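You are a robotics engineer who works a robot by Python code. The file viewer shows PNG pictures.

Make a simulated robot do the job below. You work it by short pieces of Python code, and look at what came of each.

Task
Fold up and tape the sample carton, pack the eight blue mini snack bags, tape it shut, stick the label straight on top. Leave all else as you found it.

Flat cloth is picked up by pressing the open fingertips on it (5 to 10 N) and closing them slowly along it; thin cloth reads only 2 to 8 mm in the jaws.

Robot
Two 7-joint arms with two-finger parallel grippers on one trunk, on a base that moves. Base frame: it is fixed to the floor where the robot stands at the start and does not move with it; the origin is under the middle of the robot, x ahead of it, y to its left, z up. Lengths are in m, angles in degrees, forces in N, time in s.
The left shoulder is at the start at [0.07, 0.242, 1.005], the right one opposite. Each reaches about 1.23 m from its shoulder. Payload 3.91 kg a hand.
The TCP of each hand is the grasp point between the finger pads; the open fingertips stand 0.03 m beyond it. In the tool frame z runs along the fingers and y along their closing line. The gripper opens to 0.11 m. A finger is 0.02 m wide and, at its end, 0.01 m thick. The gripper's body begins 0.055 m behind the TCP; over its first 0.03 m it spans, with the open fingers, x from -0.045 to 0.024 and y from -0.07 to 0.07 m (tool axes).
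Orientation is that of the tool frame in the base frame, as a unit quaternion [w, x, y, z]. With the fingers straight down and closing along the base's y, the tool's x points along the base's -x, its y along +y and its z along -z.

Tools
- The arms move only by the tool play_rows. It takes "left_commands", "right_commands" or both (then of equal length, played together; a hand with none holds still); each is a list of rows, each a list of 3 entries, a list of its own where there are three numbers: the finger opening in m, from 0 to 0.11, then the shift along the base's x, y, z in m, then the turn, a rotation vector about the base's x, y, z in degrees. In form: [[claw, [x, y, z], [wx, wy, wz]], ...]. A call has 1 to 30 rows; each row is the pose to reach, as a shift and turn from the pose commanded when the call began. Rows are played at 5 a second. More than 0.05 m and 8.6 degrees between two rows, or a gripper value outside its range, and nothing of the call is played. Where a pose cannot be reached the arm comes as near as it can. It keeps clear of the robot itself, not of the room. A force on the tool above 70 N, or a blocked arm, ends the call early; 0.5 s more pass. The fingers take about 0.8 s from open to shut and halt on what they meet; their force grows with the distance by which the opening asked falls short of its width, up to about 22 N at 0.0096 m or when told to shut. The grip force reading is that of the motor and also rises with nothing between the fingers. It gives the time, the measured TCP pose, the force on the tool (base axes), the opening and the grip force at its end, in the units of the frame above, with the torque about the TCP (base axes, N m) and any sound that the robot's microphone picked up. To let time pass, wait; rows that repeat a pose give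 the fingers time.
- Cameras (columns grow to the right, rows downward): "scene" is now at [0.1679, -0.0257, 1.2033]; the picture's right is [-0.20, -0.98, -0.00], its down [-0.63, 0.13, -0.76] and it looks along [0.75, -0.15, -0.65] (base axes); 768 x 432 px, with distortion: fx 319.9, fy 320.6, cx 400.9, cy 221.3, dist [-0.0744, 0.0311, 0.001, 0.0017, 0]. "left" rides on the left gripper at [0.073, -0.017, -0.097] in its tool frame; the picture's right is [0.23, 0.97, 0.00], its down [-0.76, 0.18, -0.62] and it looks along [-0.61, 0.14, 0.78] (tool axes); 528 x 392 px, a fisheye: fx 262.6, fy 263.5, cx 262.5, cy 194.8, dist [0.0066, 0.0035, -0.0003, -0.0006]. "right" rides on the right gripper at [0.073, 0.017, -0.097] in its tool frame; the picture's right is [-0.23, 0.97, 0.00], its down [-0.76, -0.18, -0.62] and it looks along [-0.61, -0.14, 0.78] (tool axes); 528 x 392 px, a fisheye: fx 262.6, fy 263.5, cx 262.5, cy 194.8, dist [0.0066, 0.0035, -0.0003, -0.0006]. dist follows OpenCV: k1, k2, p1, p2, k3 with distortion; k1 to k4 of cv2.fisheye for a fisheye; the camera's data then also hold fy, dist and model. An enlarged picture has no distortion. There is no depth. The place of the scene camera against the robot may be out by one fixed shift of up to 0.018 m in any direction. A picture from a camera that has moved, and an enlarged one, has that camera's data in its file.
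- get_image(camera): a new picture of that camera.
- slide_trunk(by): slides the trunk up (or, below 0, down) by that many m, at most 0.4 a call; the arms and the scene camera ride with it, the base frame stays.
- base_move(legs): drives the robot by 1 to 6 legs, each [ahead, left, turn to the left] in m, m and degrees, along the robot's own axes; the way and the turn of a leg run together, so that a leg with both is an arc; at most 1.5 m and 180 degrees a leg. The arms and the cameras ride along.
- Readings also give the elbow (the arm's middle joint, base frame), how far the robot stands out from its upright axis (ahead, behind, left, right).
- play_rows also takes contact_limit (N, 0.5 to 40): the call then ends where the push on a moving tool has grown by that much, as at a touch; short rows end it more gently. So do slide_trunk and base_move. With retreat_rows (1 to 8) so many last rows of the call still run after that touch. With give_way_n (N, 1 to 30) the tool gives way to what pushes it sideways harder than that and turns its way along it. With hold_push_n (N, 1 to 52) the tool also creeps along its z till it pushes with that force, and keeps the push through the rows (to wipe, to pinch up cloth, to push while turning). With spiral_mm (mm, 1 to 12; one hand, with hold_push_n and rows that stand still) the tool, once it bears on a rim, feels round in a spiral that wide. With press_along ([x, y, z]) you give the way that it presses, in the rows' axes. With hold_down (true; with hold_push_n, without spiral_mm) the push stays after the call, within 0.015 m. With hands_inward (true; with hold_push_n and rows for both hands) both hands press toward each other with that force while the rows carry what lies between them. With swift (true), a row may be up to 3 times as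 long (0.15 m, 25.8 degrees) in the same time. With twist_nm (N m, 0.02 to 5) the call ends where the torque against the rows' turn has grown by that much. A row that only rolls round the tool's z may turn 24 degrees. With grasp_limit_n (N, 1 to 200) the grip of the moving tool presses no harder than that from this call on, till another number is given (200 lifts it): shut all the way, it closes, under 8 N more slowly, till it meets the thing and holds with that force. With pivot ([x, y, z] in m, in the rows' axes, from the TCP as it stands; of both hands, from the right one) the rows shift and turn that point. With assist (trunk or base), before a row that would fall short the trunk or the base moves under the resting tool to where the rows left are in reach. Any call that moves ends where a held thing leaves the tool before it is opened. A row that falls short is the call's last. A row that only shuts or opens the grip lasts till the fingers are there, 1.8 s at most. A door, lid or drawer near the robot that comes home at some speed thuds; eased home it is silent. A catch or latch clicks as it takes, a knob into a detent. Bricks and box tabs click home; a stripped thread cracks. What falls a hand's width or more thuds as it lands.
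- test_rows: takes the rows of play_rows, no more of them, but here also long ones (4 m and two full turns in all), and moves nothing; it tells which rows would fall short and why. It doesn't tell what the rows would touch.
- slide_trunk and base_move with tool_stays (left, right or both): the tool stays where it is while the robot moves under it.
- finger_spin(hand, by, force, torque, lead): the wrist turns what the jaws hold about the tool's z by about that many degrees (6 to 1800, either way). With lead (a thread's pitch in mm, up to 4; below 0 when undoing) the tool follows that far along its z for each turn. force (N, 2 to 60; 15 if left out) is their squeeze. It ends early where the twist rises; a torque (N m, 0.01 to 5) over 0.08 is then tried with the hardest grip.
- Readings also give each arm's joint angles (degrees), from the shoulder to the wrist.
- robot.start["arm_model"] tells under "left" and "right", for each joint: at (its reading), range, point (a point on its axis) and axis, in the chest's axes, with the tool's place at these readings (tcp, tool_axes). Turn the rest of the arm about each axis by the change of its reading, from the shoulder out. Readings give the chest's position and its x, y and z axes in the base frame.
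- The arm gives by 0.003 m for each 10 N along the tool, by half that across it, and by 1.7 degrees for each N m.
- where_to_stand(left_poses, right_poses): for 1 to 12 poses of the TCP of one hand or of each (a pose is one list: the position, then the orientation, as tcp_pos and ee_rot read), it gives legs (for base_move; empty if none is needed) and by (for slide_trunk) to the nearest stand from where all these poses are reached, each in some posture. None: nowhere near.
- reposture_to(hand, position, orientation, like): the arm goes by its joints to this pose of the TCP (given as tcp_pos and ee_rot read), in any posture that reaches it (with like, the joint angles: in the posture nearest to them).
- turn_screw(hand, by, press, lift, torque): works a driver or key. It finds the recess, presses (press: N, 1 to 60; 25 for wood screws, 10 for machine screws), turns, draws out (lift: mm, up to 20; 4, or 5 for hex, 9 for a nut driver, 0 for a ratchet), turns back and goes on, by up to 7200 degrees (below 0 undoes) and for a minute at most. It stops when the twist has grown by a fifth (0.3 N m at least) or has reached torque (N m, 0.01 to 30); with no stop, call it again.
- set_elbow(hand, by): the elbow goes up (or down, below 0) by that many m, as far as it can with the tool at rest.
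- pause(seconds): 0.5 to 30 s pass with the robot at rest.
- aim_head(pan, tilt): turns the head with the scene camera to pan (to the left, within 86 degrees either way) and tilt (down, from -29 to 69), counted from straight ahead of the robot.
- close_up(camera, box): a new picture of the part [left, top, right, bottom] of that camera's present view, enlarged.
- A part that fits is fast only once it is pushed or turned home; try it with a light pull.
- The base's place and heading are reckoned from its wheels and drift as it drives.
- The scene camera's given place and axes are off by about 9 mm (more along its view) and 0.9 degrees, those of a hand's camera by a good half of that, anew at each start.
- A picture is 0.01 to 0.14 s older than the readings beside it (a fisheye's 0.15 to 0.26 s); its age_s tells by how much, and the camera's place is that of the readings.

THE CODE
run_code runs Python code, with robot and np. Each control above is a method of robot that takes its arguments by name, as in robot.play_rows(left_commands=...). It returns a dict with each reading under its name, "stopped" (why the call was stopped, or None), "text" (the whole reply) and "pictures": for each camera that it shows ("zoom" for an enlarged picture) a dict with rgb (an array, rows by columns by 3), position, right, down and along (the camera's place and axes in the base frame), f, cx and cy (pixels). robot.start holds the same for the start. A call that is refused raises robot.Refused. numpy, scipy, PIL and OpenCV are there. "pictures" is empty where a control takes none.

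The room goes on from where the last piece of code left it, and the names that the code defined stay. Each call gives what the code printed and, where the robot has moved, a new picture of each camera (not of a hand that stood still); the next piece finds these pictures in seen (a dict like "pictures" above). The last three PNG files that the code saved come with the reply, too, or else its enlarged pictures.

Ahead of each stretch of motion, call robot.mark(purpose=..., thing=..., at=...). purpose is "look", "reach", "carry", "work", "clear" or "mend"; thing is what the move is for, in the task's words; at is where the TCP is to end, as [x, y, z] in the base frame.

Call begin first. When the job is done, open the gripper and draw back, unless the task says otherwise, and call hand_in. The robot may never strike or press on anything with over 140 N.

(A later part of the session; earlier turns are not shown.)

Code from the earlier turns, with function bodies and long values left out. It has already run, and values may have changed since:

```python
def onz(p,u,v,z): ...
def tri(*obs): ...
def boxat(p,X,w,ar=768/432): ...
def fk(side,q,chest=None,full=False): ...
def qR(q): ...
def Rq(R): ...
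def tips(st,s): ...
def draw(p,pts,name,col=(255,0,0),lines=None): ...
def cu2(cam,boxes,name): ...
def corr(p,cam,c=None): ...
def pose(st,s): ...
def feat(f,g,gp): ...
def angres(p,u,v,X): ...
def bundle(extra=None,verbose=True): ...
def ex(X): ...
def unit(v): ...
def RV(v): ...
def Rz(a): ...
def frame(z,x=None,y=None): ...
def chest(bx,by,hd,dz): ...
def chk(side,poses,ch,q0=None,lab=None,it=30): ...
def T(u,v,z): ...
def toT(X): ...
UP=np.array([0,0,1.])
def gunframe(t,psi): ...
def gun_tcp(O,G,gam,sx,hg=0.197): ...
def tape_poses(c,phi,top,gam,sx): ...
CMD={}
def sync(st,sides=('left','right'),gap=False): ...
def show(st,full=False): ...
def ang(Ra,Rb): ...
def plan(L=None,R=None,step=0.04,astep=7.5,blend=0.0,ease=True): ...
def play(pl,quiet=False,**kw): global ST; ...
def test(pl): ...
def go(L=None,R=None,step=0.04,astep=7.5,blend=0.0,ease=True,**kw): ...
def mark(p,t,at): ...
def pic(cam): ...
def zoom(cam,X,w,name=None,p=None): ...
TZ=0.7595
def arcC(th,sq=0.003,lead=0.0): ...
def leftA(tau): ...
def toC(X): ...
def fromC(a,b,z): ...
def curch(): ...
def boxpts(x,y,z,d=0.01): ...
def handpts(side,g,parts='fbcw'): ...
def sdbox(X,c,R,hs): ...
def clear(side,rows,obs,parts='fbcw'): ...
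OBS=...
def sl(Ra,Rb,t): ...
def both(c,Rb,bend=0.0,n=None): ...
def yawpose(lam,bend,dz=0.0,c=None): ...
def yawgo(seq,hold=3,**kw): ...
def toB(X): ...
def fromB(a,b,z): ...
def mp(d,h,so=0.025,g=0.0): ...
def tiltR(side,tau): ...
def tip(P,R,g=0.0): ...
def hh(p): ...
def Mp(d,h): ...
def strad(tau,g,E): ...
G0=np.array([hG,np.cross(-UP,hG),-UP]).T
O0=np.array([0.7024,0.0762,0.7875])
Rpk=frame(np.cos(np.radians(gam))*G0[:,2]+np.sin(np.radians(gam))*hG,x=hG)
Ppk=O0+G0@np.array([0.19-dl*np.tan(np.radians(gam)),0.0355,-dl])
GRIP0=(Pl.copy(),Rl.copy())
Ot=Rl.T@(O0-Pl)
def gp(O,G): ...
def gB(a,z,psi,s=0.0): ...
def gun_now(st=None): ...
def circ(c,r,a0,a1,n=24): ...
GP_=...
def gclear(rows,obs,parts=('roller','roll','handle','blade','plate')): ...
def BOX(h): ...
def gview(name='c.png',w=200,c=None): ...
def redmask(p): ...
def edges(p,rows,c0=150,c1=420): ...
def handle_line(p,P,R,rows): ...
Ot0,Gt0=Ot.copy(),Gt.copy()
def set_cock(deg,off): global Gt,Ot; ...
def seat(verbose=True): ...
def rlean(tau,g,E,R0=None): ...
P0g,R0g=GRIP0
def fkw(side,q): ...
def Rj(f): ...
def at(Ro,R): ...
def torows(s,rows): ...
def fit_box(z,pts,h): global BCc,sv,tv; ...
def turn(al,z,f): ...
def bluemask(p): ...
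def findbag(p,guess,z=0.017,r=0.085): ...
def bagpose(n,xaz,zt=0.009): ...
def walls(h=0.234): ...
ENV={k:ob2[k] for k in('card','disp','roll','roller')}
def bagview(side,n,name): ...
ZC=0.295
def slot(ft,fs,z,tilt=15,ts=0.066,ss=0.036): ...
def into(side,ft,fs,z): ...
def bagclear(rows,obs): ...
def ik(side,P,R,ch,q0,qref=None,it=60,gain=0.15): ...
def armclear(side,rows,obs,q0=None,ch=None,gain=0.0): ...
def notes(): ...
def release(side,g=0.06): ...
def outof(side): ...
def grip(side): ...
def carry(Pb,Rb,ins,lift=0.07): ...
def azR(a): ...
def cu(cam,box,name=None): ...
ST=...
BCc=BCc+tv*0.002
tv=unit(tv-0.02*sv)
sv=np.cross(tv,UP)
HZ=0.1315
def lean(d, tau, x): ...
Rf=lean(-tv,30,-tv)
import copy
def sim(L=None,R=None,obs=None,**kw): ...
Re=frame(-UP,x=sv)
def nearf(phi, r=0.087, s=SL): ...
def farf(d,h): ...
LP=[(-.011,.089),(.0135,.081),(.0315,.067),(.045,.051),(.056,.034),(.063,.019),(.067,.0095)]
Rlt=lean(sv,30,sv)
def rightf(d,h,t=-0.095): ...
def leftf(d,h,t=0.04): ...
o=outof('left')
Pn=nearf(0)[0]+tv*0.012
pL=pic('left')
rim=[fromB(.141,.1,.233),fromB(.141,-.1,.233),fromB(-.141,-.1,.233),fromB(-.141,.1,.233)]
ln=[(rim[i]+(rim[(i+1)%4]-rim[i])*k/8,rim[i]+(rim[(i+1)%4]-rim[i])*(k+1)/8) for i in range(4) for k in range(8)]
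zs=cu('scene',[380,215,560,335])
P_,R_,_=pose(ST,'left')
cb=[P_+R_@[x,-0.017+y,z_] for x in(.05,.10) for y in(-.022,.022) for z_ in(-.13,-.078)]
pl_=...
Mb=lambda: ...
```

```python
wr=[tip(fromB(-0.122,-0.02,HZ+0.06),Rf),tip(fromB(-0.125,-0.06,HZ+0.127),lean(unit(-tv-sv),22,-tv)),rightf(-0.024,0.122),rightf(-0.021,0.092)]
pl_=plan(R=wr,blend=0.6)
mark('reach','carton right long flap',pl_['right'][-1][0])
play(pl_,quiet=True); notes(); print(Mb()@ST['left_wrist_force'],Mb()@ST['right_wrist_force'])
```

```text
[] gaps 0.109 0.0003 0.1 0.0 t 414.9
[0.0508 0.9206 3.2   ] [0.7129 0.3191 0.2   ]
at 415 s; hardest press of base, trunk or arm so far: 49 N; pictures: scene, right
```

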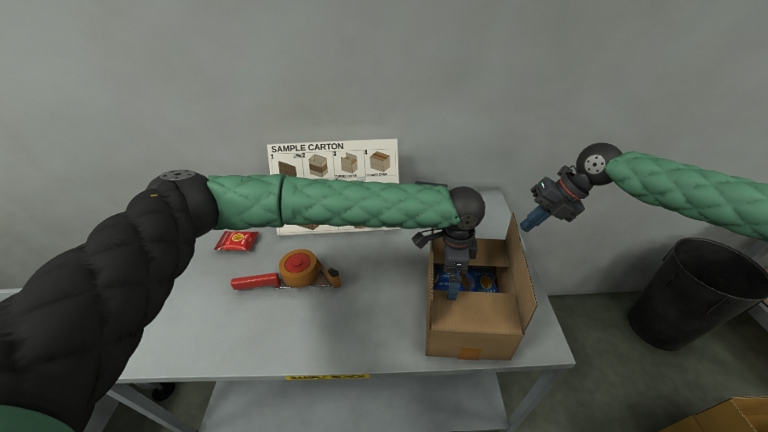

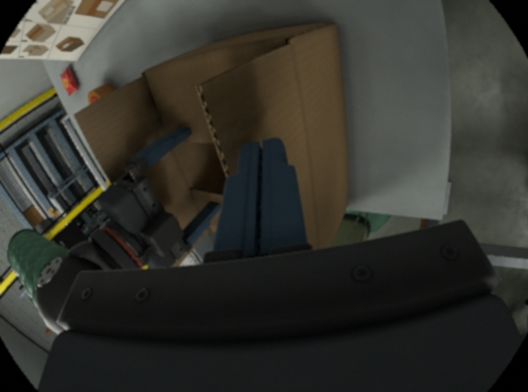

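```python
mark('work','carton right long flap',rightf(*LP[-1])[0])
play(plan(R=[rightf(*x) for x in LP[:5]],step=0.018),quiet=True); notes(); print(Mb()@ST['left_wrist_force'],Mb()@ST['right_wrist_force'])
if not ST['stopped'] and np.linalg.norm(ST['right_wrist_force'])<12:
    play(plan(R=[rightf(*x) for x in LP[5:]],step=0.012),quiet=True,contact_limit=11); notes(); print(Mb()@ST['left_wrist_force'],Mb()@ST['right_wrist_force'],ST['stopped'])
P_,R_,_=pose(ST,'right'); print(toB(P_+R_[:,2]*0.03))
zs=cu('scene',[380,215,600,365],'z2.png')
```

```text
[] gaps 0.1091 0.0 0.0 17.2 t 416.8
[-1.76    0.3905  2.3   ] [-0.3667 -0.9357  6.7   ]
[] gaps 0.1096 0.0 0.0 17.6 t 418.3
[ 0.1925 -0.0541  0.3   ] [-1.0816 -3.851   5.5   ] None
[-0.0953 -0.0371  0.1436]
at 418 s; hardest press of base, trunk or arm so far: 49 N; pictures: scene, right, z2.png
```

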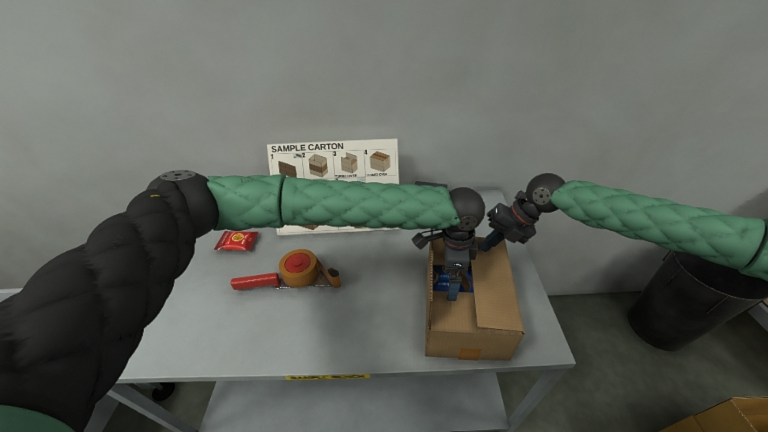

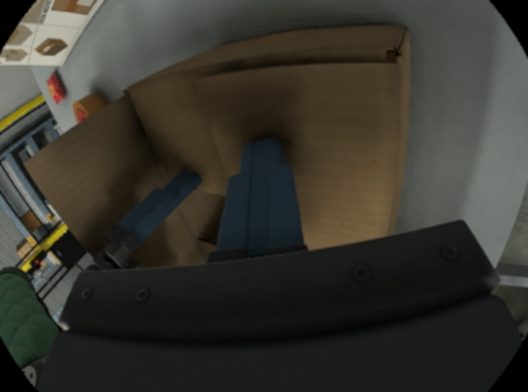

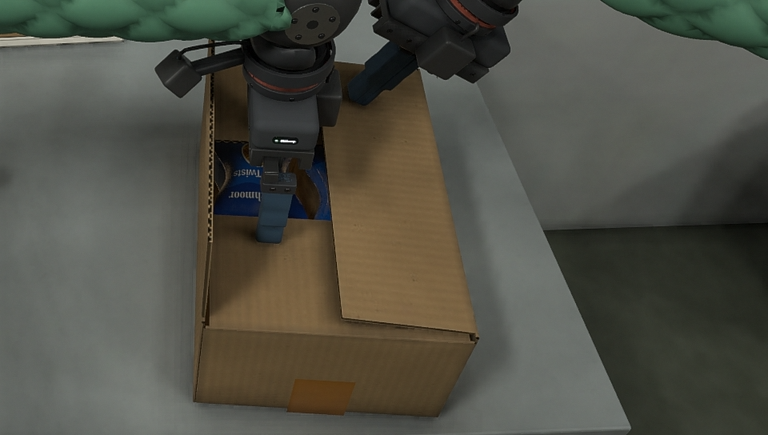

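```python
def leftf(d,h,t=0.04): return tip(fromB(t,0.102-d,HZ+h),Rlt,0.055)
c=CMD['left']
wl=[(c[0]+UP*0.07+tv*0.01,Re,0.09),tip(fromB(0.03,0.075,HZ+0.128),lean(sv,10,sv),0.06),leftf(-0.024,0.124),leftf(-0.021,0.092)]
pl_=plan(L=wl,blend=0.5); clear('left',pl_['left'],{'wl':walls()['wl']})
mark('reach','carton left long flap',pl_['left'][-1][0])
play(pl_,quiet=True); notes()
mark('work','carton left long flap',leftf(*LP[-1])[0])
if not ST['stopped'] and np.linalg.norm(ST['left_wrist_force'])<4:
    play(plan(L=[leftf(*x) for x in LP[:5]],step=0.018),quiet=True); notes(); print(Mb()@ST['left_wrist_force'],Mb()@ST['right_wrist_force'])
    if not ST['stopped'] and np.linalg.norm(ST['left_wrist_force'])<12:
        play(plan(L=[leftf(*x) for x in LP[5:]],step=0.012),quiet=True,contact_limit=11); notes(); print(Mb()@ST['left_wrist_force'],Mb()@ST['right_wrist_force'],ST['stopped'])
P_,R_,_=pose(ST,'left'); print(toB(P_+R_[:,2]*0.03))
zs=cu('scene',[380,215,600,365],'z2.png')
```

```text
left {'wl': (0.0123, 7)}
[] gaps 0.0545 0.0 0.0 18.0 t 420.6
[] gaps 0.055 0.0 1.2 17.5 t 422.5
[-2.395   1.0882  7.4   ] [-0.7928 -3.9321  4.1   ]
[] gaps 0.055 0.0 0.4 17.4 t 424.0
[-4.1832  4.7065  8.8   ] [-0.1189 -4.1214  4.5   ] None
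[0.0394 0.0361 0.1433]
at 424 s; hardest press of base, trunk or arm so far: 49 N; pictures: scene, left, z2.png
```

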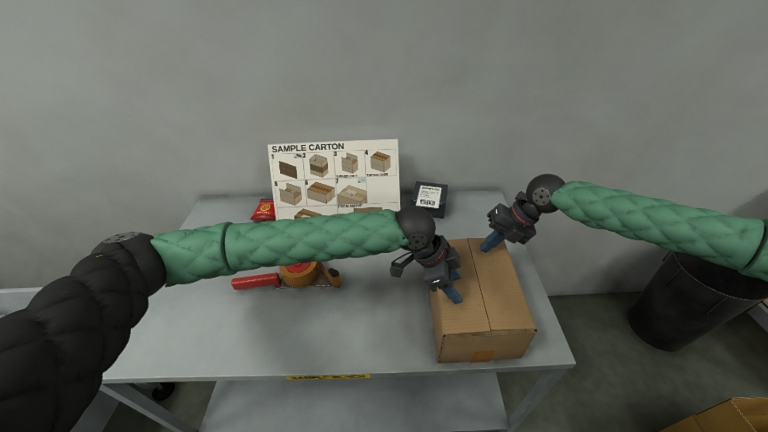

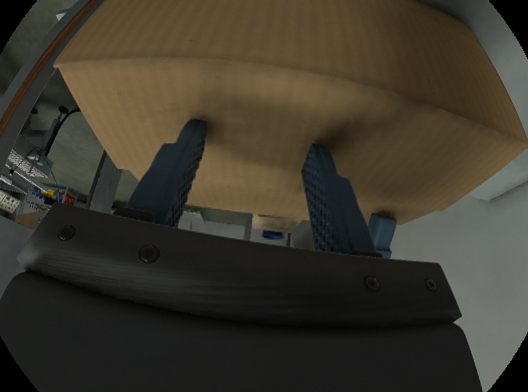

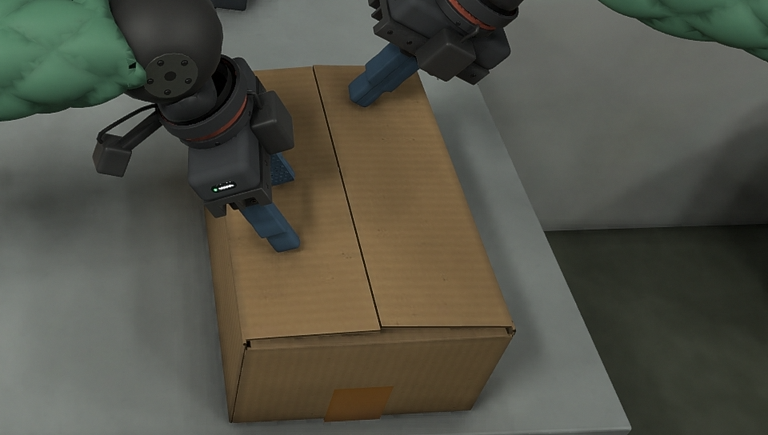

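```python
zs=cu('scene',[420,225,550,370],'z1.png'); print(zs['rgb'].shape)
zr=cu('right',[90,0,440,260],'z2.png'); print(zr['rgb'].shape)
```

```text
(435, 768, 3)
(528, 528, 3)
at 424 s; hardest press of base, trunk or arm so far: 49 N; pictures: z1.png, z2.png
```

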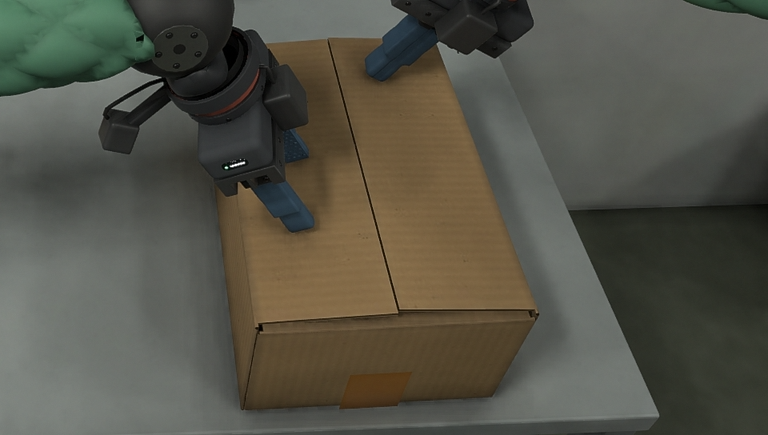

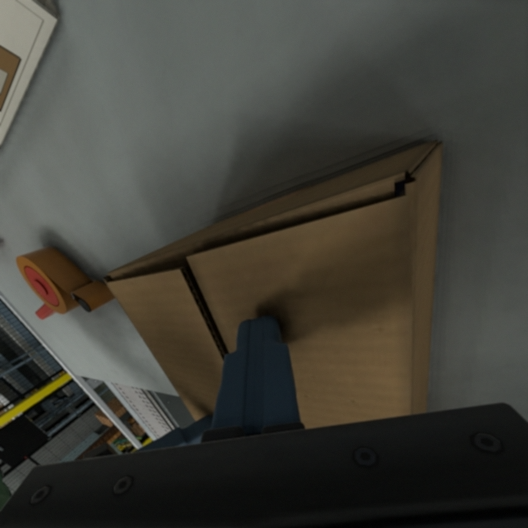

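```python
obs=[(zs,398,313,.139,(.137,0)),(zs,329,39,.139,(-.137,0)),(zs,257,332,.131,(.142,.099)),(zs,537,316,.133,(.141,-.102)),(zs,242,409,.005,(.142,.1)),(zs,492,396,.005,(.142,-.1)),
     (zr,440,143,.004,(-.142,-.102)),(zr,414,178,.134,(-.141,-.102)),(zr,107,279,.134,(-.141,.102)),(zr,185,262,.139,(-.137,0))]
def fit2(obs):
    global tv,sv,BCc
    Q=np.array([toB(onz(p,u,v,TZ+h))[:2] for p,u,v,h,m in obs]); M=np.array([m for *_,m in obs])
    qm,mm=Q.mean(0),M.mean(0); a=np.arctan2(np.sum((M-mm)[:,0]*(Q-qm)[:,1]-(M-mm)[:,1]*(Q-qm)[:,0]),np.sum((M-mm)*(Q-qm)))
    R2=np.array([[np.cos(a),-np.sin(a)],[np.sin(a),np.cos(a)]]); c=qm-R2@mm
    print('turn',np.degrees(a),'shift',c,'res',np.round((Q-c)@R2-M,4).tolist())
    BCc=BCc+tv*c[0]+sv*c[1]; tv=unit(tv*np.cos(a)+sv*np.sin(a)); sv=np.cross(tv,UP)
    print('az',np.degrees(np.arctan2(tv[1],tv[0])),toT(BCc))
fit2(obs)
print(tri((zs,329,39),(zr,185,262)),toB(tri((zs,329,39),(zr,185,262))[0]))
for s in CMD: P_,R_,_=pose(ST,s); print(s,toB(P_+R_[:,2]*0.03))
```

```text
turn -5.885360578966906 shift [ 0.0015 -0.0146] res [[0.0006, 0.0006], [0.0, -0.0003], [0.003, 0.003], [-0.0014, 0.0011], [0.003, 0.0029], [-0.0016, -0.0013], [-0.0022, -0.0002], [-0.0035, -0.0013], [0.0029, -0.0058], [-0.0008, 0.0013]]
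az 170.19670296247895 [0.1574 0.2284 0.    ]
(array([ 0.6837, -0.2983,  0.8989]), [0.0007, 0.0007]) [-0.1374  0.0001  0.1394]
left [0.0325 0.0544 0.1433]
right [-0.0939 -0.032   0.1427]
at 424 s; hardest press of base, trunk or arm so far: 49 N; pictures: none, as the robot has not moved
```

```python
c=CMD['right']; Rr=frame(-UP,x=-tv); print(c[2],np.round(c[1],2))
sg=np.sign(c[1][:,1]@(-sv)); print('outer finger is y',sg)
E=c[0]+c[1]@np.array([0,sg*0.01,0.03]); print('E',toB(E))
GS=0.052
def rs(f,dz=0.0):
    R=sl(c[1],Rr,f); g=GS*min(1,f*1.25)
    return (E+UP*dz-R@np.array([0,sg*(g/2+0.01),0.03]),R,g)
wr=[rs(f,0.001*f) for f in(.2,.4,.6,.8,1)]
pl_=plan(R=wr,astep=5); n=len(pl_['right']); print(n)
hh({'right':pl_['right'],'left':[CMD['left']]*n}); armclear('right',pl_['right'],{}); test(pl_)
print(toB(wr[-1][0]))
```

```text
0.0 [[ 0.96 -0.23  0.14]
 [-0.27 -0.83  0.48]
 [-0.   -0.5  -0.87]]
outer finger is y 1.0
E [-0.093  -0.0388  0.136 ]
8
hand-hand 0.009 7
right forearm {} q end [  69.   50.  -86.  108.   74.  -82. -119.] elbow [ 0.3  -0.66  1.19] margin [101.  73.  61.  36.  74.  33.  41.] err 0.000
8 rows; every row is in reach
[-0.093  -0.0028  0.167 ]
at 424 s; hardest press of base, trunk or arm so far: 49 N; pictures: scene
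```

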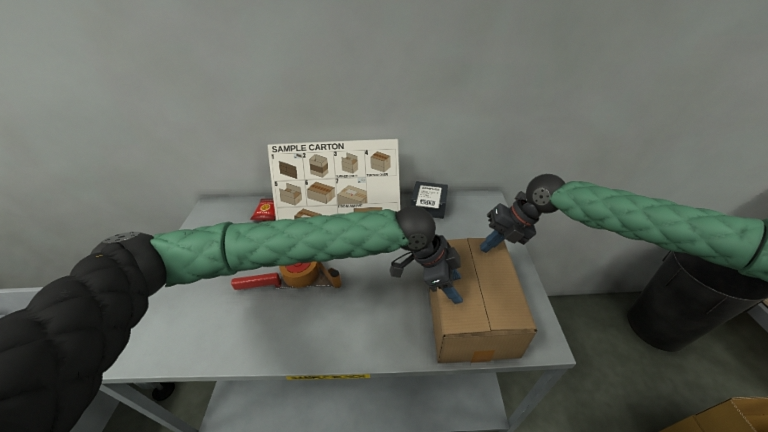

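```python
Rr=lean(-tv,6,-tv)
wr=[rs(f,0.002*f) for f in(.2,.4,.6,.8,1)]
pl_=plan(R=wr,astep=5); n=len(pl_['right'])
hh({'right':pl_['right'],'left':[CMD['left']]*n})
mark('work','carton long flaps',wr[-1][0])
play(pl_,quiet=True); notes(); print(Mb()@ST['left_wrist_force'],Mb()@ST['right_wrist_force'])
if not ST['stopped']:
    c2=CMD['right']
    play({'right':[list(c2)]*3},quiet=True,hold_push_n=18,hold_down=True,press_along=[0,0,-1]); notes(); print(Mb()@ST['left_wrist_force'],Mb()@ST['right_wrist_force'])
P_,R_,_=pose(ST,'right'); print(toB(P_+R_[:,2]*0.03))
zs=cu('scene',[420,225,550,370],'z1.png')
```

```text
hand-hand 0.019 7
[] gaps 0.0546 0.0518 0.1 1.4 t 426.3
[-3.7981  2.6859  5.9   ] [ 0.6376 -3.3576  4.2   ]
[] gaps 0.0545 0.0519 0.0 0.1 t 427.2
[-0.972  -0.3395  1.1   ] [ 0.0428 -3.8637 14.6   ]
[-0.094  -0.0024  0.1368]
at 427 s; hardest press of base, trunk or arm so far: 49 N; pictures: scene, right, z1.png
```

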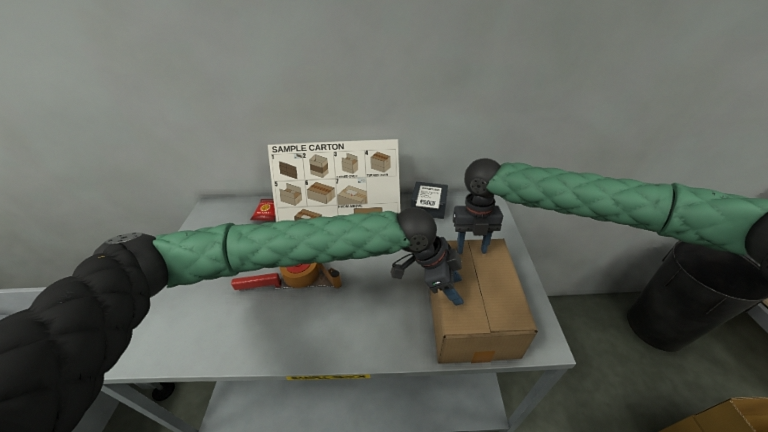

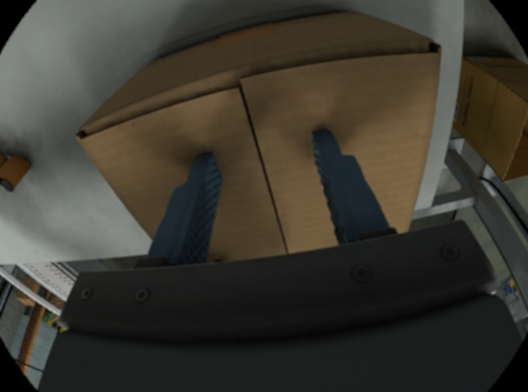

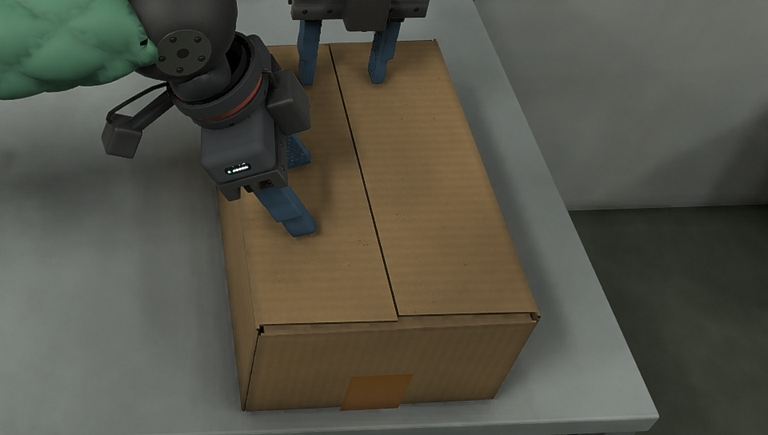

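```python
print('O0',O0,'\nG0',G0,'\nGRIP0',GRIP0,'\nPpk',Ppk,'\nRpk',Rpk,'\nP0g',P0g,'\nR0g',R0g,'\nOt0',Ot0,'\nGt0',Gt0)
for k,v in GP_.items(): print(k,v.min(0),v.max(0))
zg=cu('scene',[222,235,352,305])
pts=[O0+G0@x for x in([0,0,0.0275],[0,0,-0.0275],[.1047,.06,-.03],[.1047,.06,.03],[.012,.0275,-.025],[.012,.0275,.025])]
H=GP_['handle']; lo,hi=H.min(0),H.max(0)
pts+=[O0+G0@np.array([x,y,z_]) for x in(lo[0],hi[0]) for y in(lo[1],hi[1]) for z_ in(lo[2],hi[2])]
draw(zg,pts,'z1.png')
```

```text
O0 [0.7024 0.0762 0.7875] 
G0 [[ 0.014   0.9999 -0.    ]
 [ 0.9999 -0.014  -0.    ]
 [ 0.      0.     -1.    ]] 
GRIP0 (array([0.7409, 0.2618, 0.7925]), array([[ 0.0143,  0.9999,  0.0075],
       [ 0.9069, -0.0161,  0.4211],
       [ 0.4212,  0.0008, -0.907 ]])) 
Ppk [0.7405 0.2629 0.7935] 
Rpk [[ 0.0127  0.9999  0.0059]
 [ 0.9062 -0.014   0.4226]
 [ 0.4226 -0.     -0.9063]] 
P0g [0.7409 0.2618 0.7925] 
R0g [[ 0.0143  0.9999  0.0075]
 [ 0.9069 -0.0161  0.4211]
 [ 0.4212  0.0008 -0.907 ]] 
Ot0 [-0.171  -0.0355 -0.0739] 
Gt0 [[ 0.907   0.0016 -0.4212]
 [-0.0021  1.     -0.0008]
 [ 0.4212  0.0016  0.907 ]]
roller [-0.012 -0.012 -0.027] [0.012 0.012 0.027]
roll [ 0.0502  0.0055 -0.028 ] [0.1592 0.1145 0.026 ]
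handle [ 0.161  0.024 -0.016] [0.291 0.047 0.016]
blade [ 0.012  0.017 -0.026] [0.0195 0.0275 0.026 ]
plate [0.03  0.015 0.026] [0.178 0.06  0.029]
at 427 s; hardest press of base, trunk or arm so far: 49 N; pictures: z1.png
```

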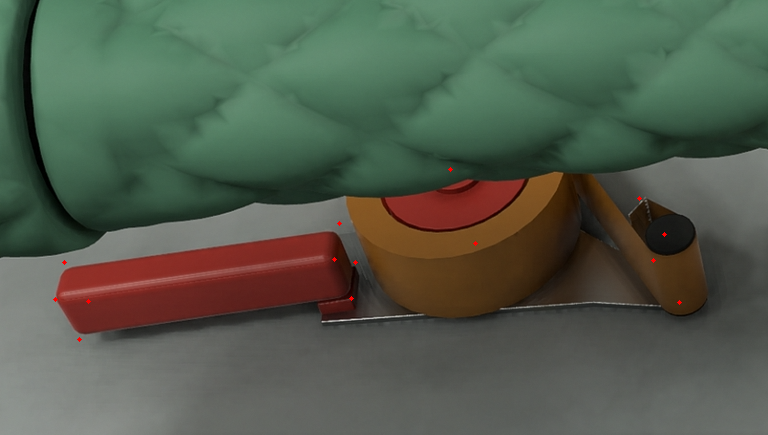

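```python
HT=0.137; set_cock(0,0)
BODY={'trunk':(np.array([-0.04,0.02,0.7]),Rz(-6.2),[0.13,0.15,0.6])}
OB={**{k:ENV[k] for k in('card','disp')},'box':BOX(HT),'table':OBS['table'],**BODY}
C0=copy.deepcopy(CMD); QS={s:np.array(ST[s+'_joint angles']) for s in CMD}
def simg(L,**kw):
    pl=sim(L=L,obs={k:OB[k] for k in('card','box','trunk')},**kw); gclear(pl['left'],OB); return pl
try:
    c=CMD['left']
    print('== to gun'); sim(L=[(c[0]+UP*0.05+sv*0.03,c[1],.055),(np.array([0.66,0.1,0.99]),sl(c[1],Rpk,0.6),.055),(Ppk-Rpk[:,2]*0.08,Rpk,.055),(Ppk,Rpk,.046)],obs=ENV,blend=0.8)
    print('== lift'); simg([(Ppk+UP*0.10,Rpk,0),gB(0.12,0.25,-35,s=0.2),gB(0.2,0.15,-58,s=0.05),gB(0.175,HT-0.058,-62)],blend=1.0)
    print('== wall'); simg([gB(0.156,HT-0.058,-62),gB(0.156,HT-0.006,-62),gB(0.152,HT+0.01,-45),gB(0.138,HT+0.014,-25),gB(0.12,HT+0.014,-13)])
    print('== top'); simg([gB(-0.03,HT+0.014,-13)])
    print('== top2'); simg([gB(-0.133,HT+0.014,-13)])
    q_=QS['left'].copy(); cm=list(CMD['left'])
    for ps in(58,64,72):
        QS['left']=q_.copy(); CMD['left']=list(cm)
        print('== far',ps); simg([gB(-0.143,HT+0.013,10),gB(-0.152,HT+0.008,35),gB(-0.156,HT-0.004,ps),gB(-0.156,HT-0.06,ps)])
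finally: CMD.update(C0)
```

```text
== to gun
left forearm {'card': 0.229, 'disp': 0.387, 'roll': 0.1, 'roller': 0.115, 'handle': 0.124} q end [  74.   43. -106.   92.   63.  -86.  -27.] elbow [0.49 0.55 1.19] margin [ 90.  48.  41.  30.  83.  24. 145.] err 0.000
left {'card': (0.1489, 16), 'disp': (0.3353, 0), 'roll': (0.0058, 16), 'roller': (0.0772, 15), 'handle': (0.0349, 16)}
hand-hand 0.022 0
rows 17
== lift
left forearm {'card': 0.238, 'box': 0.114, 'trunk': 0.136} q end [ 26.  28. -85. 117. 137. -32.  10.] elbow [0.3  0.45 0.88] margin [ 91.  51.  42.   7.   0.  10. 136.] err 0.002
left {'card': (0.1579, 0), 'box': (0.1001, 32), 'trunk': (0.0759, 30)}
hand-hand 0.263 16
rows 33
gun {'card': (0.1257, 0), 'disp': (0.3145, 7), 'box': (0.02, 32), 'table': (0.0192, 0), 'trunk': (0.0265, 30)}
== wall
left forearm {'card': 0.505, 'box': 0.09, 'trunk': 0.15} q end [ 34.  25. -73. 122. 164. -19.  48.] elbow [0.36 0.42 0.91] margin [ 92.  48.  63.  20.   0.  82. 124.] err 0.000
left {'card': (0.4796, 9), 'box': (0.0828, 0), 'trunk': (0.1037, 0)}
hand-hand 0.17 9
rows 10
gun {'card': (0.4755, 9), 'disp': (0.4613, 9), 'box': (-0.0014, 3), 'table': (0.0643, 0), 'trunk': (0.0643, 0)}
== top
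left forearm {'card': 0.373, 'box': 0.085, 'trunk': 0.233} q end [ 40.  21. -67. 106. 164. -30.  56.] elbow [0.41 0.38 0.93] margin [100.  44.  75.  24.   0.  85. 116.] err 0.000
left {'card': (0.3467, 4), 'box': (0.077, 2), 'trunk': (0.2453, 0)}
hand-hand 0.022 4
rows 5
gun {'card': (0.3475, 4), 'disp': (0.314, 4), 'box': (0.002, 0), 'table': (0.139, 0), 'trunk': (0.2538, 0)}
== top2
left forearm {'card': 0.284, 'box': 0.085, 'trunk': 0.302} q end [ 44.  17. -64.  93. 164. -39.  59.] elbow [0.44 0.34 0.95] margin [106.  40.  81.  40.   0.  76. 113.] err 0.000
left {'card': (0.2567, 3), 'box': (0.077, 3), 'trunk': (0.3935, 0)}
hand-hand 0.0 3
rows 4
gun {'card': (0.27, 3), 'disp': (0.215, 3), 'box': (0.002, 0), 'table': (0.139, 0), 'trunk': (0.4019, 0)}
== far 58
left forearm {'card': 0.11, 'box': 0.066, 'trunk': 0.308} q end [ 48.   6. -60.  61. 164. -31. 122.] elbow [0.47 0.23 0.98] margin [110.  29.  84.  52.   0.  77.  47.] err 0.000
left {'card': (0.0693, 11), 'box': (0.0642, 11), 'trunk': (0.4918, 0)}
hand-hand 0.001 0
rows 12
gun {'card': (0.1773, 11), 'disp': (0.1176, 11), 'box': (-0.0031, 4), 'table': (0.065, 11), 'trunk': (0.4959, 0)}
== far 64
left forearm {'card': 0.098, 'box': 0.07, 'trunk': 0.311} q end [ 49.   5. -61.  58. 164. -31. 128.] elbow [0.47 0.22 0.98] margin [110.  28.  84.  52.   0.  77.  41.] err 0.000
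left {'card': (0.0506, 12), 'box': (0.0695, 12), 'trunk': (0.4916, 0)}
hand-hand 0.0 3
rows 13
gun {'card': (0.1704, 12), 'disp': (0.1052, 12), 'box': (-0.0046, 8), 'table': (0.065, 12), 'trunk': (0.4958, 0)}
== far 72
left forearm {'card': 0.084, 'box': 0.073, 'trunk': 0.314} q end [ 50.   4. -63.  54. 164. -30. 135.] elbow [0.48 0.21 0.99] margin [110.  27.  82.  52.   0.  77.  33.] err 0.000
left {'card': (0.0296, 13), 'box': (0.077, 13), 'trunk': (0.4917, 0)}
hand-hand 0.001 3
rows 14
gun {'card': (0.1675, 13), 'disp': (0.0843, 13), 'box': (-0.0066, 9), 'table': (0.065, 13), 'trunk': (0.4958, 0)}
at 427 s; hardest press of base, trunk or arm so far: 49 N; pictures: none, as the robot has not moved
```

```python
import io,contextlib
def chain(side,wps,q,ch,obs={},lab=None,**kw):
    C=list(CMD[side]); 
    try:
        for i,w in enumerate(wps):
            pl=plan(**{side[0].upper():w},**kw); CMD[side]=list(pl[side][-1]); print('%-7s'%(lab[i] if lab else i),end=' ')
            q=armclear(side,pl[side],obs,q0=q,ch=ch)
    finally: CMD[side]=C
    return q
c=CMD['left']
segs=[[(c[0]+UP*0.05+sv*0.03,c[1],.055),(np.array([0.66,0.1,0.99]),sl(c[1],Rpk,0.6),.055),(Ppk-Rpk[:,2]*0.08,Rpk,.055),(Ppk,Rpk,.046)],
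 [(Ppk+UP*0.10,Rpk,0),gB(0.12,0.25,-35,s=0.2),gB(0.2,0.15,-58,s=0.05),gB(0.175,HT-0.058,-62)],
 [gB(0.156,HT-0.058,-62),gB(0.156,HT-0.006,-62),gB(0.152,HT+0.01,-45),gB(0.138,HT+0.014,-25),gB(0.12,HT+0.014,-13)],
 [gB(-0.133,HT+0.014,-13)],[gB(-0.143,HT+0.013,10),gB(-0.152,HT+0.008,35),gB(-0.156,HT-0.004,68),gB(-0.156,HT-0.06,68)]]
ch0=curch()
for dz in(-0.1,-0.2,-0.3):
    print('=== trunk',dz); ch=(ch0[0]+UP*dz,ch0[1]); ql=np.array(ST['left_joint angles']); qr=np.array(ST['right_joint angles'])
    for f in np.linspace(0,1,8):
        chf=(ch0[0]+UP*dz*f,ch0[1]); ql=ik('left',*CMD['left'][:2],chf,ql,it=10,gain=0)[0]; qr,_,_,el=ik('right',*CMD['right'][:2],chf,qr,it=10,gain=0)
    print('right',np.round(qr),el)
    chain('left',segs,ql,ch,{k:OB[k] for k in('trunk','table')},lab=['gun','near','wall','top','far'],blend=0.8)
```

```text
=== trunk -0.1
right [  76.   51.  -83.  108.   85.  -91. -120.] [ 0.3153 -0.6575  1.134 ]
gun     left forearm {'trunk': 0.393, 'table': 0.159} q end [  79.   46. -103.   99.   67.  -93.  -28.] elbow [0.48 0.58 1.14] margin [ 85.  48.  44.  27.  76.  17. 144.] err 0.000
near    left forearm {'trunk': 0.151, 'table': 0.091} q end [ 33.  28. -86. 126. 133. -23.  23.] elbow [0.35 0.44 0.81] margin [ 85.  51.  45.   1.   0.   5. 123.] err 0.004
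wall    left forearm {'trunk': 0.169, 'table': 0.053} q end [ 42.  24. -72. 128. 162. -10.  58.] elbow [0.42 0.41 0.85] margin [100.  47.  62.  13.   2.  91. 114.] err 0.000
top     left forearm {'trunk': 0.261, 'table': 0.053} q end [ 50.  18. -63.  99. 164. -32.  66.] elbow [0.48 0.34 0.9 ] margin [108.  41.  76.  18.   0.  83. 106.] err 0.000
far     left forearm {'trunk': 0.349, 'table': 0.07} q end [ 55.   9. -65.  66. 164. -23. 139.] elbow [0.51 0.25 0.93] margin [112.  32.  81.  46.   0.  83.  31.] err 0.000
=== trunk -0.2
right [  81.   51.  -80.  109.   91.  -98. -118.] [ 0.3201 -0.6602  1.0739]
gun     left forearm {'trunk': 0.401, 'table': 0.159} q end [  84.   49.  -99.  103.   71. -100.  -29.] elbow [0.48 0.59 1.07] margin [ 80.  48.  48.  27.  69.  10. 143.] err 0.000
near    left forearm {'trunk': 0.151, 'table': 0.001} q end [ 45.  26. -89. 134. 130. -13.  36.] elbow [0.43 0.42 0.77] margin [ 80.  49.  49.   0.   0.   0. 110.] err 0.040
wall    left forearm {'trunk': 0.179, 'table': -0.01} q end [ 52.  23. -71. 132. 161.  -2.  70.] elbow [0.48 0.39 0.82] margin [111.  46.  60.   7.   3. 100. 102.] err 0.000
top     left forearm {'trunk': 0.289, 'table': -0.005} q end [ 57.  18. -62. 102. 164. -27.  73.] elbow [0.51 0.34 0.85] margin [113.  41.  77.  14.   0.  88.  99.] err 0.000
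far     left forearm {'trunk': 0.382, 'table': 0.024} q end [ 62.  11. -68.  72. 164. -17. 147.] elbow [0.54 0.28 0.88] margin [104.  34.  78.  43.   0.  89.  23.] err 0.000
=== trunk -0.3
right [  87.   50.  -77.  108.   97. -104. -117.] [ 0.3286 -0.6565  1.0148]
gun     left forearm {'trunk': 0.407, 'table': 0.153} q end [  89.   50.  -94.  105.   75. -107.  -30.] elbow [0.47 0.6  1.01] margin [ 75.  47.  53.  29.  62.   3. 142.] err 0.000
near    left forearm {'trunk': 0.151, 'table': -0.057} q end [ 60.  24. -91. 140. 129.  -2.  50.] elbow [0.51 0.39 0.77] margin [66. 47. 48.  0.  0.  0. 95.] err 0.070
wall    left forearm {'trunk': 0.179, 'table': -0.06} q end [ 65.  22. -69. 134. 160.   6.  82.] elbow [0.54 0.37 0.81] margin [104.  45.  58.   3.   4. 109.  90.] err 0.000
top     left forearm {'trunk': 0.291, 'table': -0.022} q end [ 64.  18. -60. 103. 162. -23.  82.] elbow [0.55 0.33 0.81] margin [106.  41.  78.  12.   2.  92.  89.] err 0.000
far     left forearm {'trunk': 0.41, 'table': -0.012} q end [ 70.  13. -71.  76. 163. -12. 156.] elbow [0.57 0.29 0.85] margin [96. 36. 75. 42.  0. 93. 14.] err 0.000
at 427 s; hardest press of base, trunk or arm so far: 49 N; pictures: none, as the robot has not moved
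```

```python
allw=[w for sg_ in segs for w in sg_]
pl=plan(L=allw,blend=0.8); test(pl)
print('gain .15'); q=np.array(ST['left_joint angles'])
for i,(P,R,g) in enumerate(pl['left']):
    q,ep,er,el=ik('left',P,R,ch0,q,it=12,gain=0.1)
    if i%3==0: print(i,np.round(toB(P),2),np.round(q),np.round(el,2),round(ep,3))
```

```text
75 rows; left hand would fall short: row 25, 26, 27, 28, 29, 30 (row 25: the arm would meet the other arm; short by 0.026 m and 0.0 degrees; another posture of the arm reaches the last pose; with assist the robot looks for a place from which the rows are in reach)
gain .15
0 [0.03 0.08 0.18] [ 66.  25. -87. 111.  75. -62. -16.] [0.54 0.4  1.12] 0.0
3 [0.01 0.18 0.22] [ 71.  33. -87. 114.  79. -70. -17.] [0.53 0.46 1.17] 0.0
6 [-0.02  0.29  0.23] [ 75.  39. -89. 113.  81. -80. -19.] [0.51 0.52 1.21] 0.0
9 [-0.05  0.4   0.22] [ 79.  44. -94. 110.  78. -87. -22.] [0.5  0.56 1.24] 0.0
12 [-0.09  0.49  0.14] [  79.   44. -101.  102.   70.  -91.  -24.] [0.5  0.55 1.23] 0.0
15 [-0.1   0.55  0.05] [  74.   43. -105.   93.   64.  -88.  -27.] [0.49 0.55 1.2 ] 0.0
18 [-0.09  0.56  0.13] [  78.   46. -102.   98.   68.  -94.  -27.] [0.48 0.57 1.23] 0.0
21 [-0.04  0.51  0.17] [  80.   45. -100.   99.   90. -101.  -17.] [0.49 0.57 1.24] 0.0
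24 [0.01 0.45 0.21] [  80.   45.  -99.  100.  112. -102.   -4.] [0.49 0.56 1.24] 0.0
27 [0.06 0.4  0.25] [ 77.  47. -96. 104. 132. -97.  10.] [0.48 0.58 1.23] 0.0
30 [0.12 0.35 0.28] [ 68.  49. -88. 111. 146. -86.  23.] [0.45 0.6  1.18] 0.0
33 [0.17 0.29 0.32] [ 54.  52. -76. 120. 154. -70.  34.] [0.4  0.62 1.12] 0.0
36 [0.22 0.24 0.36] [ 35.  50. -61. 131. 155. -50.  44.] [0.33 0.62 1.02] 0.0
39 [0.28 0.18 0.35] [ 19.  42. -54. 137. 140. -38.  52.] [0.25 0.57 0.93] 0.0
42 [0.34 0.11 0.27] [ 11.  33. -58. 133. 122. -42.  46.] [0.19 0.51 0.86] 0.0
45 [0.37 0.04 0.19] [  6.  26. -62. 125. 112. -46.  35.] [0.15 0.46 0.83] 0.0
48 [0.34 0.   0.17] [  7.  21. -60. 119. 110. -49.  34.] [0.15 0.41 0.81] 0.0
51 [0.3  0.01 0.26] [  9.  19. -57. 124. 113. -44.  57.] [0.17 0.39 0.81] 0.0
54 [0.23 0.   0.31] [ 12.  16. -53. 123. 116. -37.  81.] [0.2  0.36 0.81] 0.0
57 [0.12 0.   0.32] [ 17.  11. -46. 114. 119. -41.  89.] [0.24 0.31 0.82] 0.0
60 [-0.    0.01  0.32] [ 23.   5. -39. 100. 122. -50.  88.] [0.29 0.25 0.83] 0.0
63 [-0.1   0.01  0.33] [ 28.   1. -35.  89. 123. -50.  98.] [0.33 0.21 0.86] 0.0
66 [-0.18  0.    0.33] [ 33.  -0. -35.  82. 123. -44. 118.] [0.37 0.2  0.88] 0.0
69 [-0.25  0.    0.29] [ 38.  -0. -37.  73. 123. -38. 137.] [0.4  0.19 0.91] 0.0
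72 [-0.31  0.01  0.23] [ 42.  -0. -42.  62. 126. -34. 154.] [0.43 0.19 0.94] 0.0
at 427 s; hardest press of base, trunk or arm so far: 49 N; pictures: scene
```

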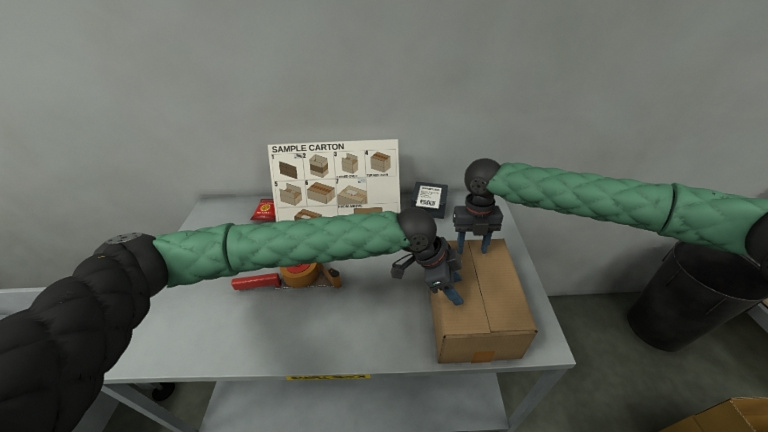

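```python
c=CMD['left']
pl_=plan(L=[(c[0]+UP*0.04+sv*0.035,c[1],.055),(np.array([0.66,0.1,0.985]),sl(c[1],Rpk,0.6),.055),(Ppk-Rpk[:,2]*0.07,Rpk,.055)],blend=0.8)
clear('left',pl_['left'],ENV)
mark('reach','tape gun',Ppk)
play(pl_,quiet=True); notes(); print(Mb()@ST['right_wrist_force'],toB(pose(ST,'right')[0]))
pL=pic('left')
H=GP_['handle']; lo,hi=H.min(0),H.max(0)
cs=[O0+G0@np.array([x,y,-0.012]) for x,y in((lo[0],lo[1]),(hi[0],lo[1]),(hi[0],hi[1]),(lo[0],hi[1]))]
zz=cu('left',[130,0,400,270]); draw(zz,[],'z1.png',lines=[(cs[i],cs[(i+1)%4]) for i in range(4)])
a=handle_line(zz,P0g,R0g,range(10,400,20)); print(np.round(a,4))
```

```text
left {'card': (0.1756, 14), 'disp': (0.334, 4), 'roll': (0.0072, 14), 'roller': (0.0839, 11), 'handle': (0.0265, 14)}
[] gaps 0.0543 0.0519 0.0 0.0 t 431.4
[ 1.6911 -3.1337 17.5   ] [-0.097  -0.0023  0.1666]
[[0.2843 0.0236 0.2895 0.043 ]
 [0.2778 0.0235 0.2835 0.0446]
 [0.2712 0.0234 0.2768 0.0447]
 [0.2646 0.0237 0.27   0.0444]
 [0.2577 0.0236 0.2631 0.0445]
 [0.2507 0.0235 0.256  0.0447]
 [0.2436 0.0237 0.2488 0.0448]
 [0.2363 0.0236 0.2414 0.0445]
 [0.2287 0.0235 0.2338 0.0446]
 [0.2212 0.0238 0.2261 0.0447]
 [0.2133 0.0237 0.2182 0.0448]
 [0.2053 0.0236 0.2101 0.0445]
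 [0.1972 0.0238 0.2018 0.0447]
 [0.1887 0.0237 0.1933 0.0444]
 [0.1801 0.0236 0.1846 0.0445]
 [0.1713 0.0235 0.1757 0.0446]
 [0.1624 0.0242 0.1665 0.0443]]
at 431 s; hardest press of base, trunk or arm so far: 49 N; pictures: scene, left, z1.png
```

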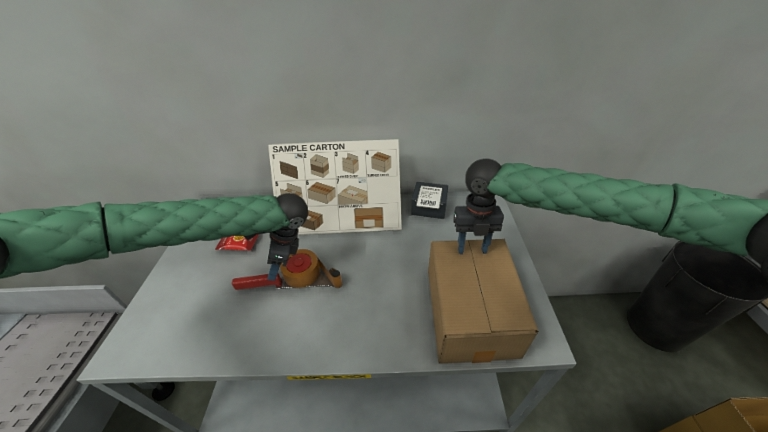

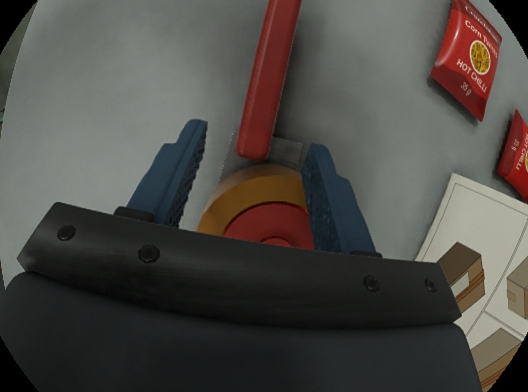

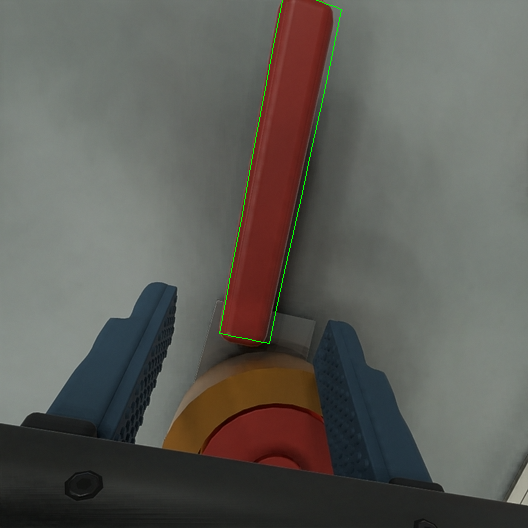

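```python
play(plan(L=[(Ppk-Rpk[:,2]*0.02,Rpk,0.046),(Ppk,Rpk,0.046)],step=[0.025,0.012]),quiet=True); notes(); print(ST['left_wrist_force'])
if not ST['stopped']:
    play({'left':[[Ppk,Rpk,0.0]]},grasp_limit_n=200); notes()
    seat()
    P_,R_,_=pose(ST,'left'); print('O now',P_+R_@Ot,O0)
```

```text
[] gaps 0.0455 0.0519 0.1 0.1 t 432.9
[0.1, 0.8, -0.6]
L P [0.7381 0.2615 0.7921] T [0.261  0.788  0.7921] z [ 0.01  0.42 -0.91] x [0.01 0.91 0.42] gap 0.0220 gf 22.0 F [0.3, 0.8, 1.0] M [-0.09, -0.08, -0.04] q [74, 44, -106, 94, 63, -86, -26] el [0.48 0.56 1.19]
R P [ 0.6434 -0.2938  0.9261] T [0.2544 0.2248 0.9261] z [-0.1   0.01 -1.  ] x [ 0.98 -0.17 -0.1 ] gap 0.0519 gf 0.0 F [-1.1, -3.7, 18.0] M [-0.01, -0.08, -0.04] q [70, 50, -86, 106, 79, -85, -120] el [ 0.31 -0.65  1.2 ]
t 433.5 stopped None base [-0.044, 0.0249, -6.2] chest [-0.0342, 0.0211, 1.3193]
  > left joints allow a turn about the tool's z of: [150.0, -210.0]
  > hardest press of base, trunk or arm so far: 49 N
  > stops so far: 2, the hardest at 76 N
[] gaps 0.022 0.0519 22.0 0.0 t 433.5
cock 0.22 off 0.0037 n 19
O now [0.7027 0.076  0.7869] [0.7024 0.0762 0.7875]
at 434 s; hardest press of base, trunk or arm so far: 49 N; pictures: scene, left, 537_zoom.png
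```

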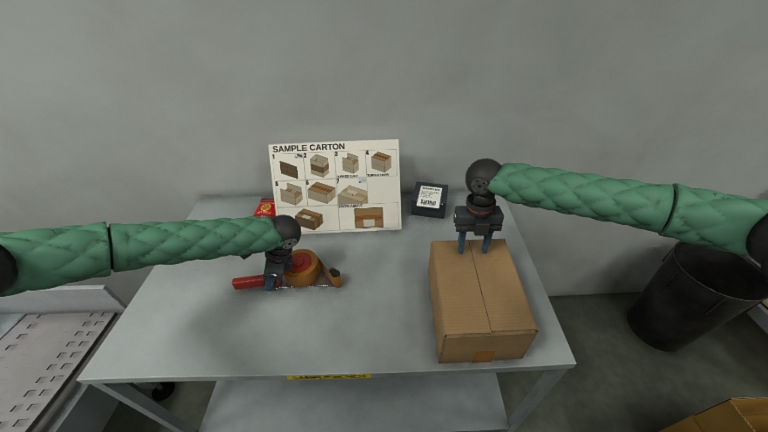

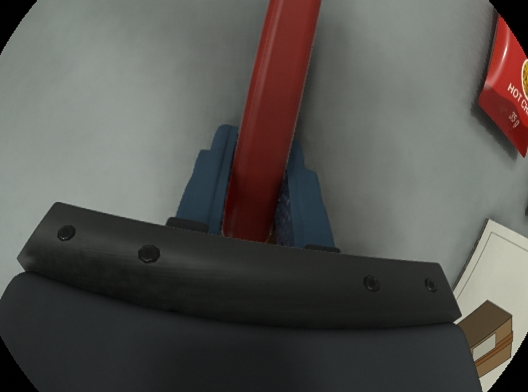

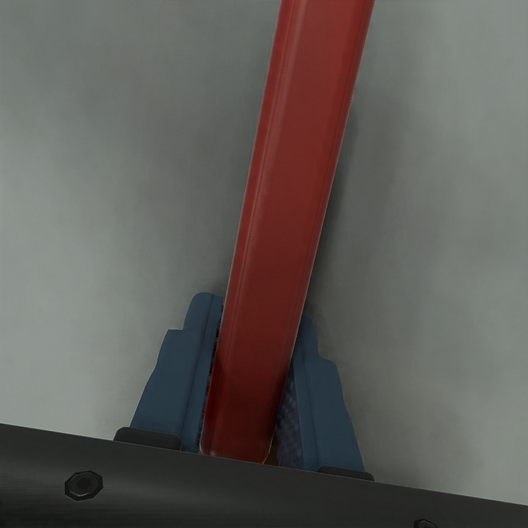

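```python
set_cock(0,0); GRIP1=(pose(ST,'left')[0],pose(ST,'left')[1])
Z0=HT-0.058
wl=[(Ppk+UP*0.10,Rpk,0),gB(0.10,0.22,-35,s=0.21),gB(0.185,0.16,-52,s=0.04),gB(0.178,Z0,-62)]
pl_=plan(L=wl,blend=1.0,astep=8); n=len(pl_['left'])
gclear(pl_['left'],OB); clear('left',pl_['left'],OB,'bcw'); armclear('left',pl_['left'],OB,gain=0.05); hh({'left':pl_['left'],'right':[CMD['right']]*n}); test(pl_)
```

```text
gun {'card': (0.1257, 0), 'disp': (0.3091, 7), 'box': (0.023, 30), 'table': (0.0197, 0), 'trunk': (0.0423, 28)}
left {'card': (0.1581, 0), 'disp': (0.3822, 0), 'box': (0.1028, 30), 'table': (0.0848, 0), 'trunk': (0.0822, 30)}
left forearm {'card': 0.238, 'disp': 0.394, 'box': 0.116, 'table': 0.114, 'trunk': 0.114} q end [ 19.  27. -78. 117. 127. -36.  18.] elbow [0.25 0.45 0.85] margin [ 85.  50.  42.  10.   0.  11. 137.] err 0.001
hand-hand 0.257 16
31 rows; every row is in reach
at 434 s; hardest press of base, trunk or arm so far: 49 N; pictures: scene
```

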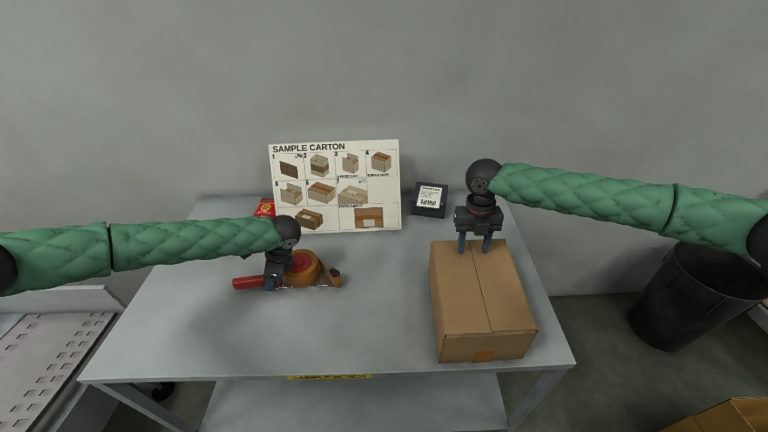

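```python
mark('carry','tape gun',wl[-1][0])
pl_=plan(L=wl[:2]+[gB(0.19,0.145,-55,s=0.025)],blend=1.0,astep=8); print(len(pl_['left']))
gclear(pl_['left'],OB)
play(pl_); notes(); seat(); gview('c.png',260)
```

```text
29
gun {'card': (0.1257, 0), 'disp': (0.3092, 7), 'box': (0.0226, 26), 'table': (0.0195, 0), 'trunk': (0.0362, 28)}
L P [ 0.1948 -0.1851  0.9799] T [-0.2057  0.2619  0.9799] z [-0.5  -0.83  0.24] x [-0.66  0.54  0.52] gap 0.0220 gf 21.8 F [0.4, 0.6, -5.5] M [0.07, 0.22, -0.01] q [18, 29, -73, 127, 121, -34, 36] el [0.23 0.47 0.86]
R P [ 0.6434 -0.2938  0.9261] T [0.2544 0.2248 0.9261] z [-0.1   0.02 -1.  ] x [ 0.98 -0.17 -0.1 ] gap 0.0519 gf 0.0 F [-1.8, -1.7, 18.1] M [-0.01, -0.07, -0.06] q [70, 50, -86, 105, 79, -85, -120] el [ 0.31 -0.65  1.2 ]
t 439.9 stopped None base [-0.044, 0.0249, -6.2] chest [-0.0365, 0.0192, 1.3197]
  > left joints allow a turn about the tool's z of: [220.0, -170.0]
  > hardest press of base, trunk or arm so far: 49 N
  > stops so far: 2, the hardest at 76 N
[] gaps 0.022 0.0519 21.8 0.0 t 439.9
cock 0.40 off 0.0025 n 18
roller [0.1918 0.0231 0.1414] psi -55.1 Fbox [-0.292   0.6593 -5.5   ] Ms 0.23 | R [ 1.4843 -1.9817 18.1   ] [-0.097  -0.0023  0.1666]
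at 440 s; hardest press of base, trunk or arm so far: 49 N; pictures: scene, left, c.png
```

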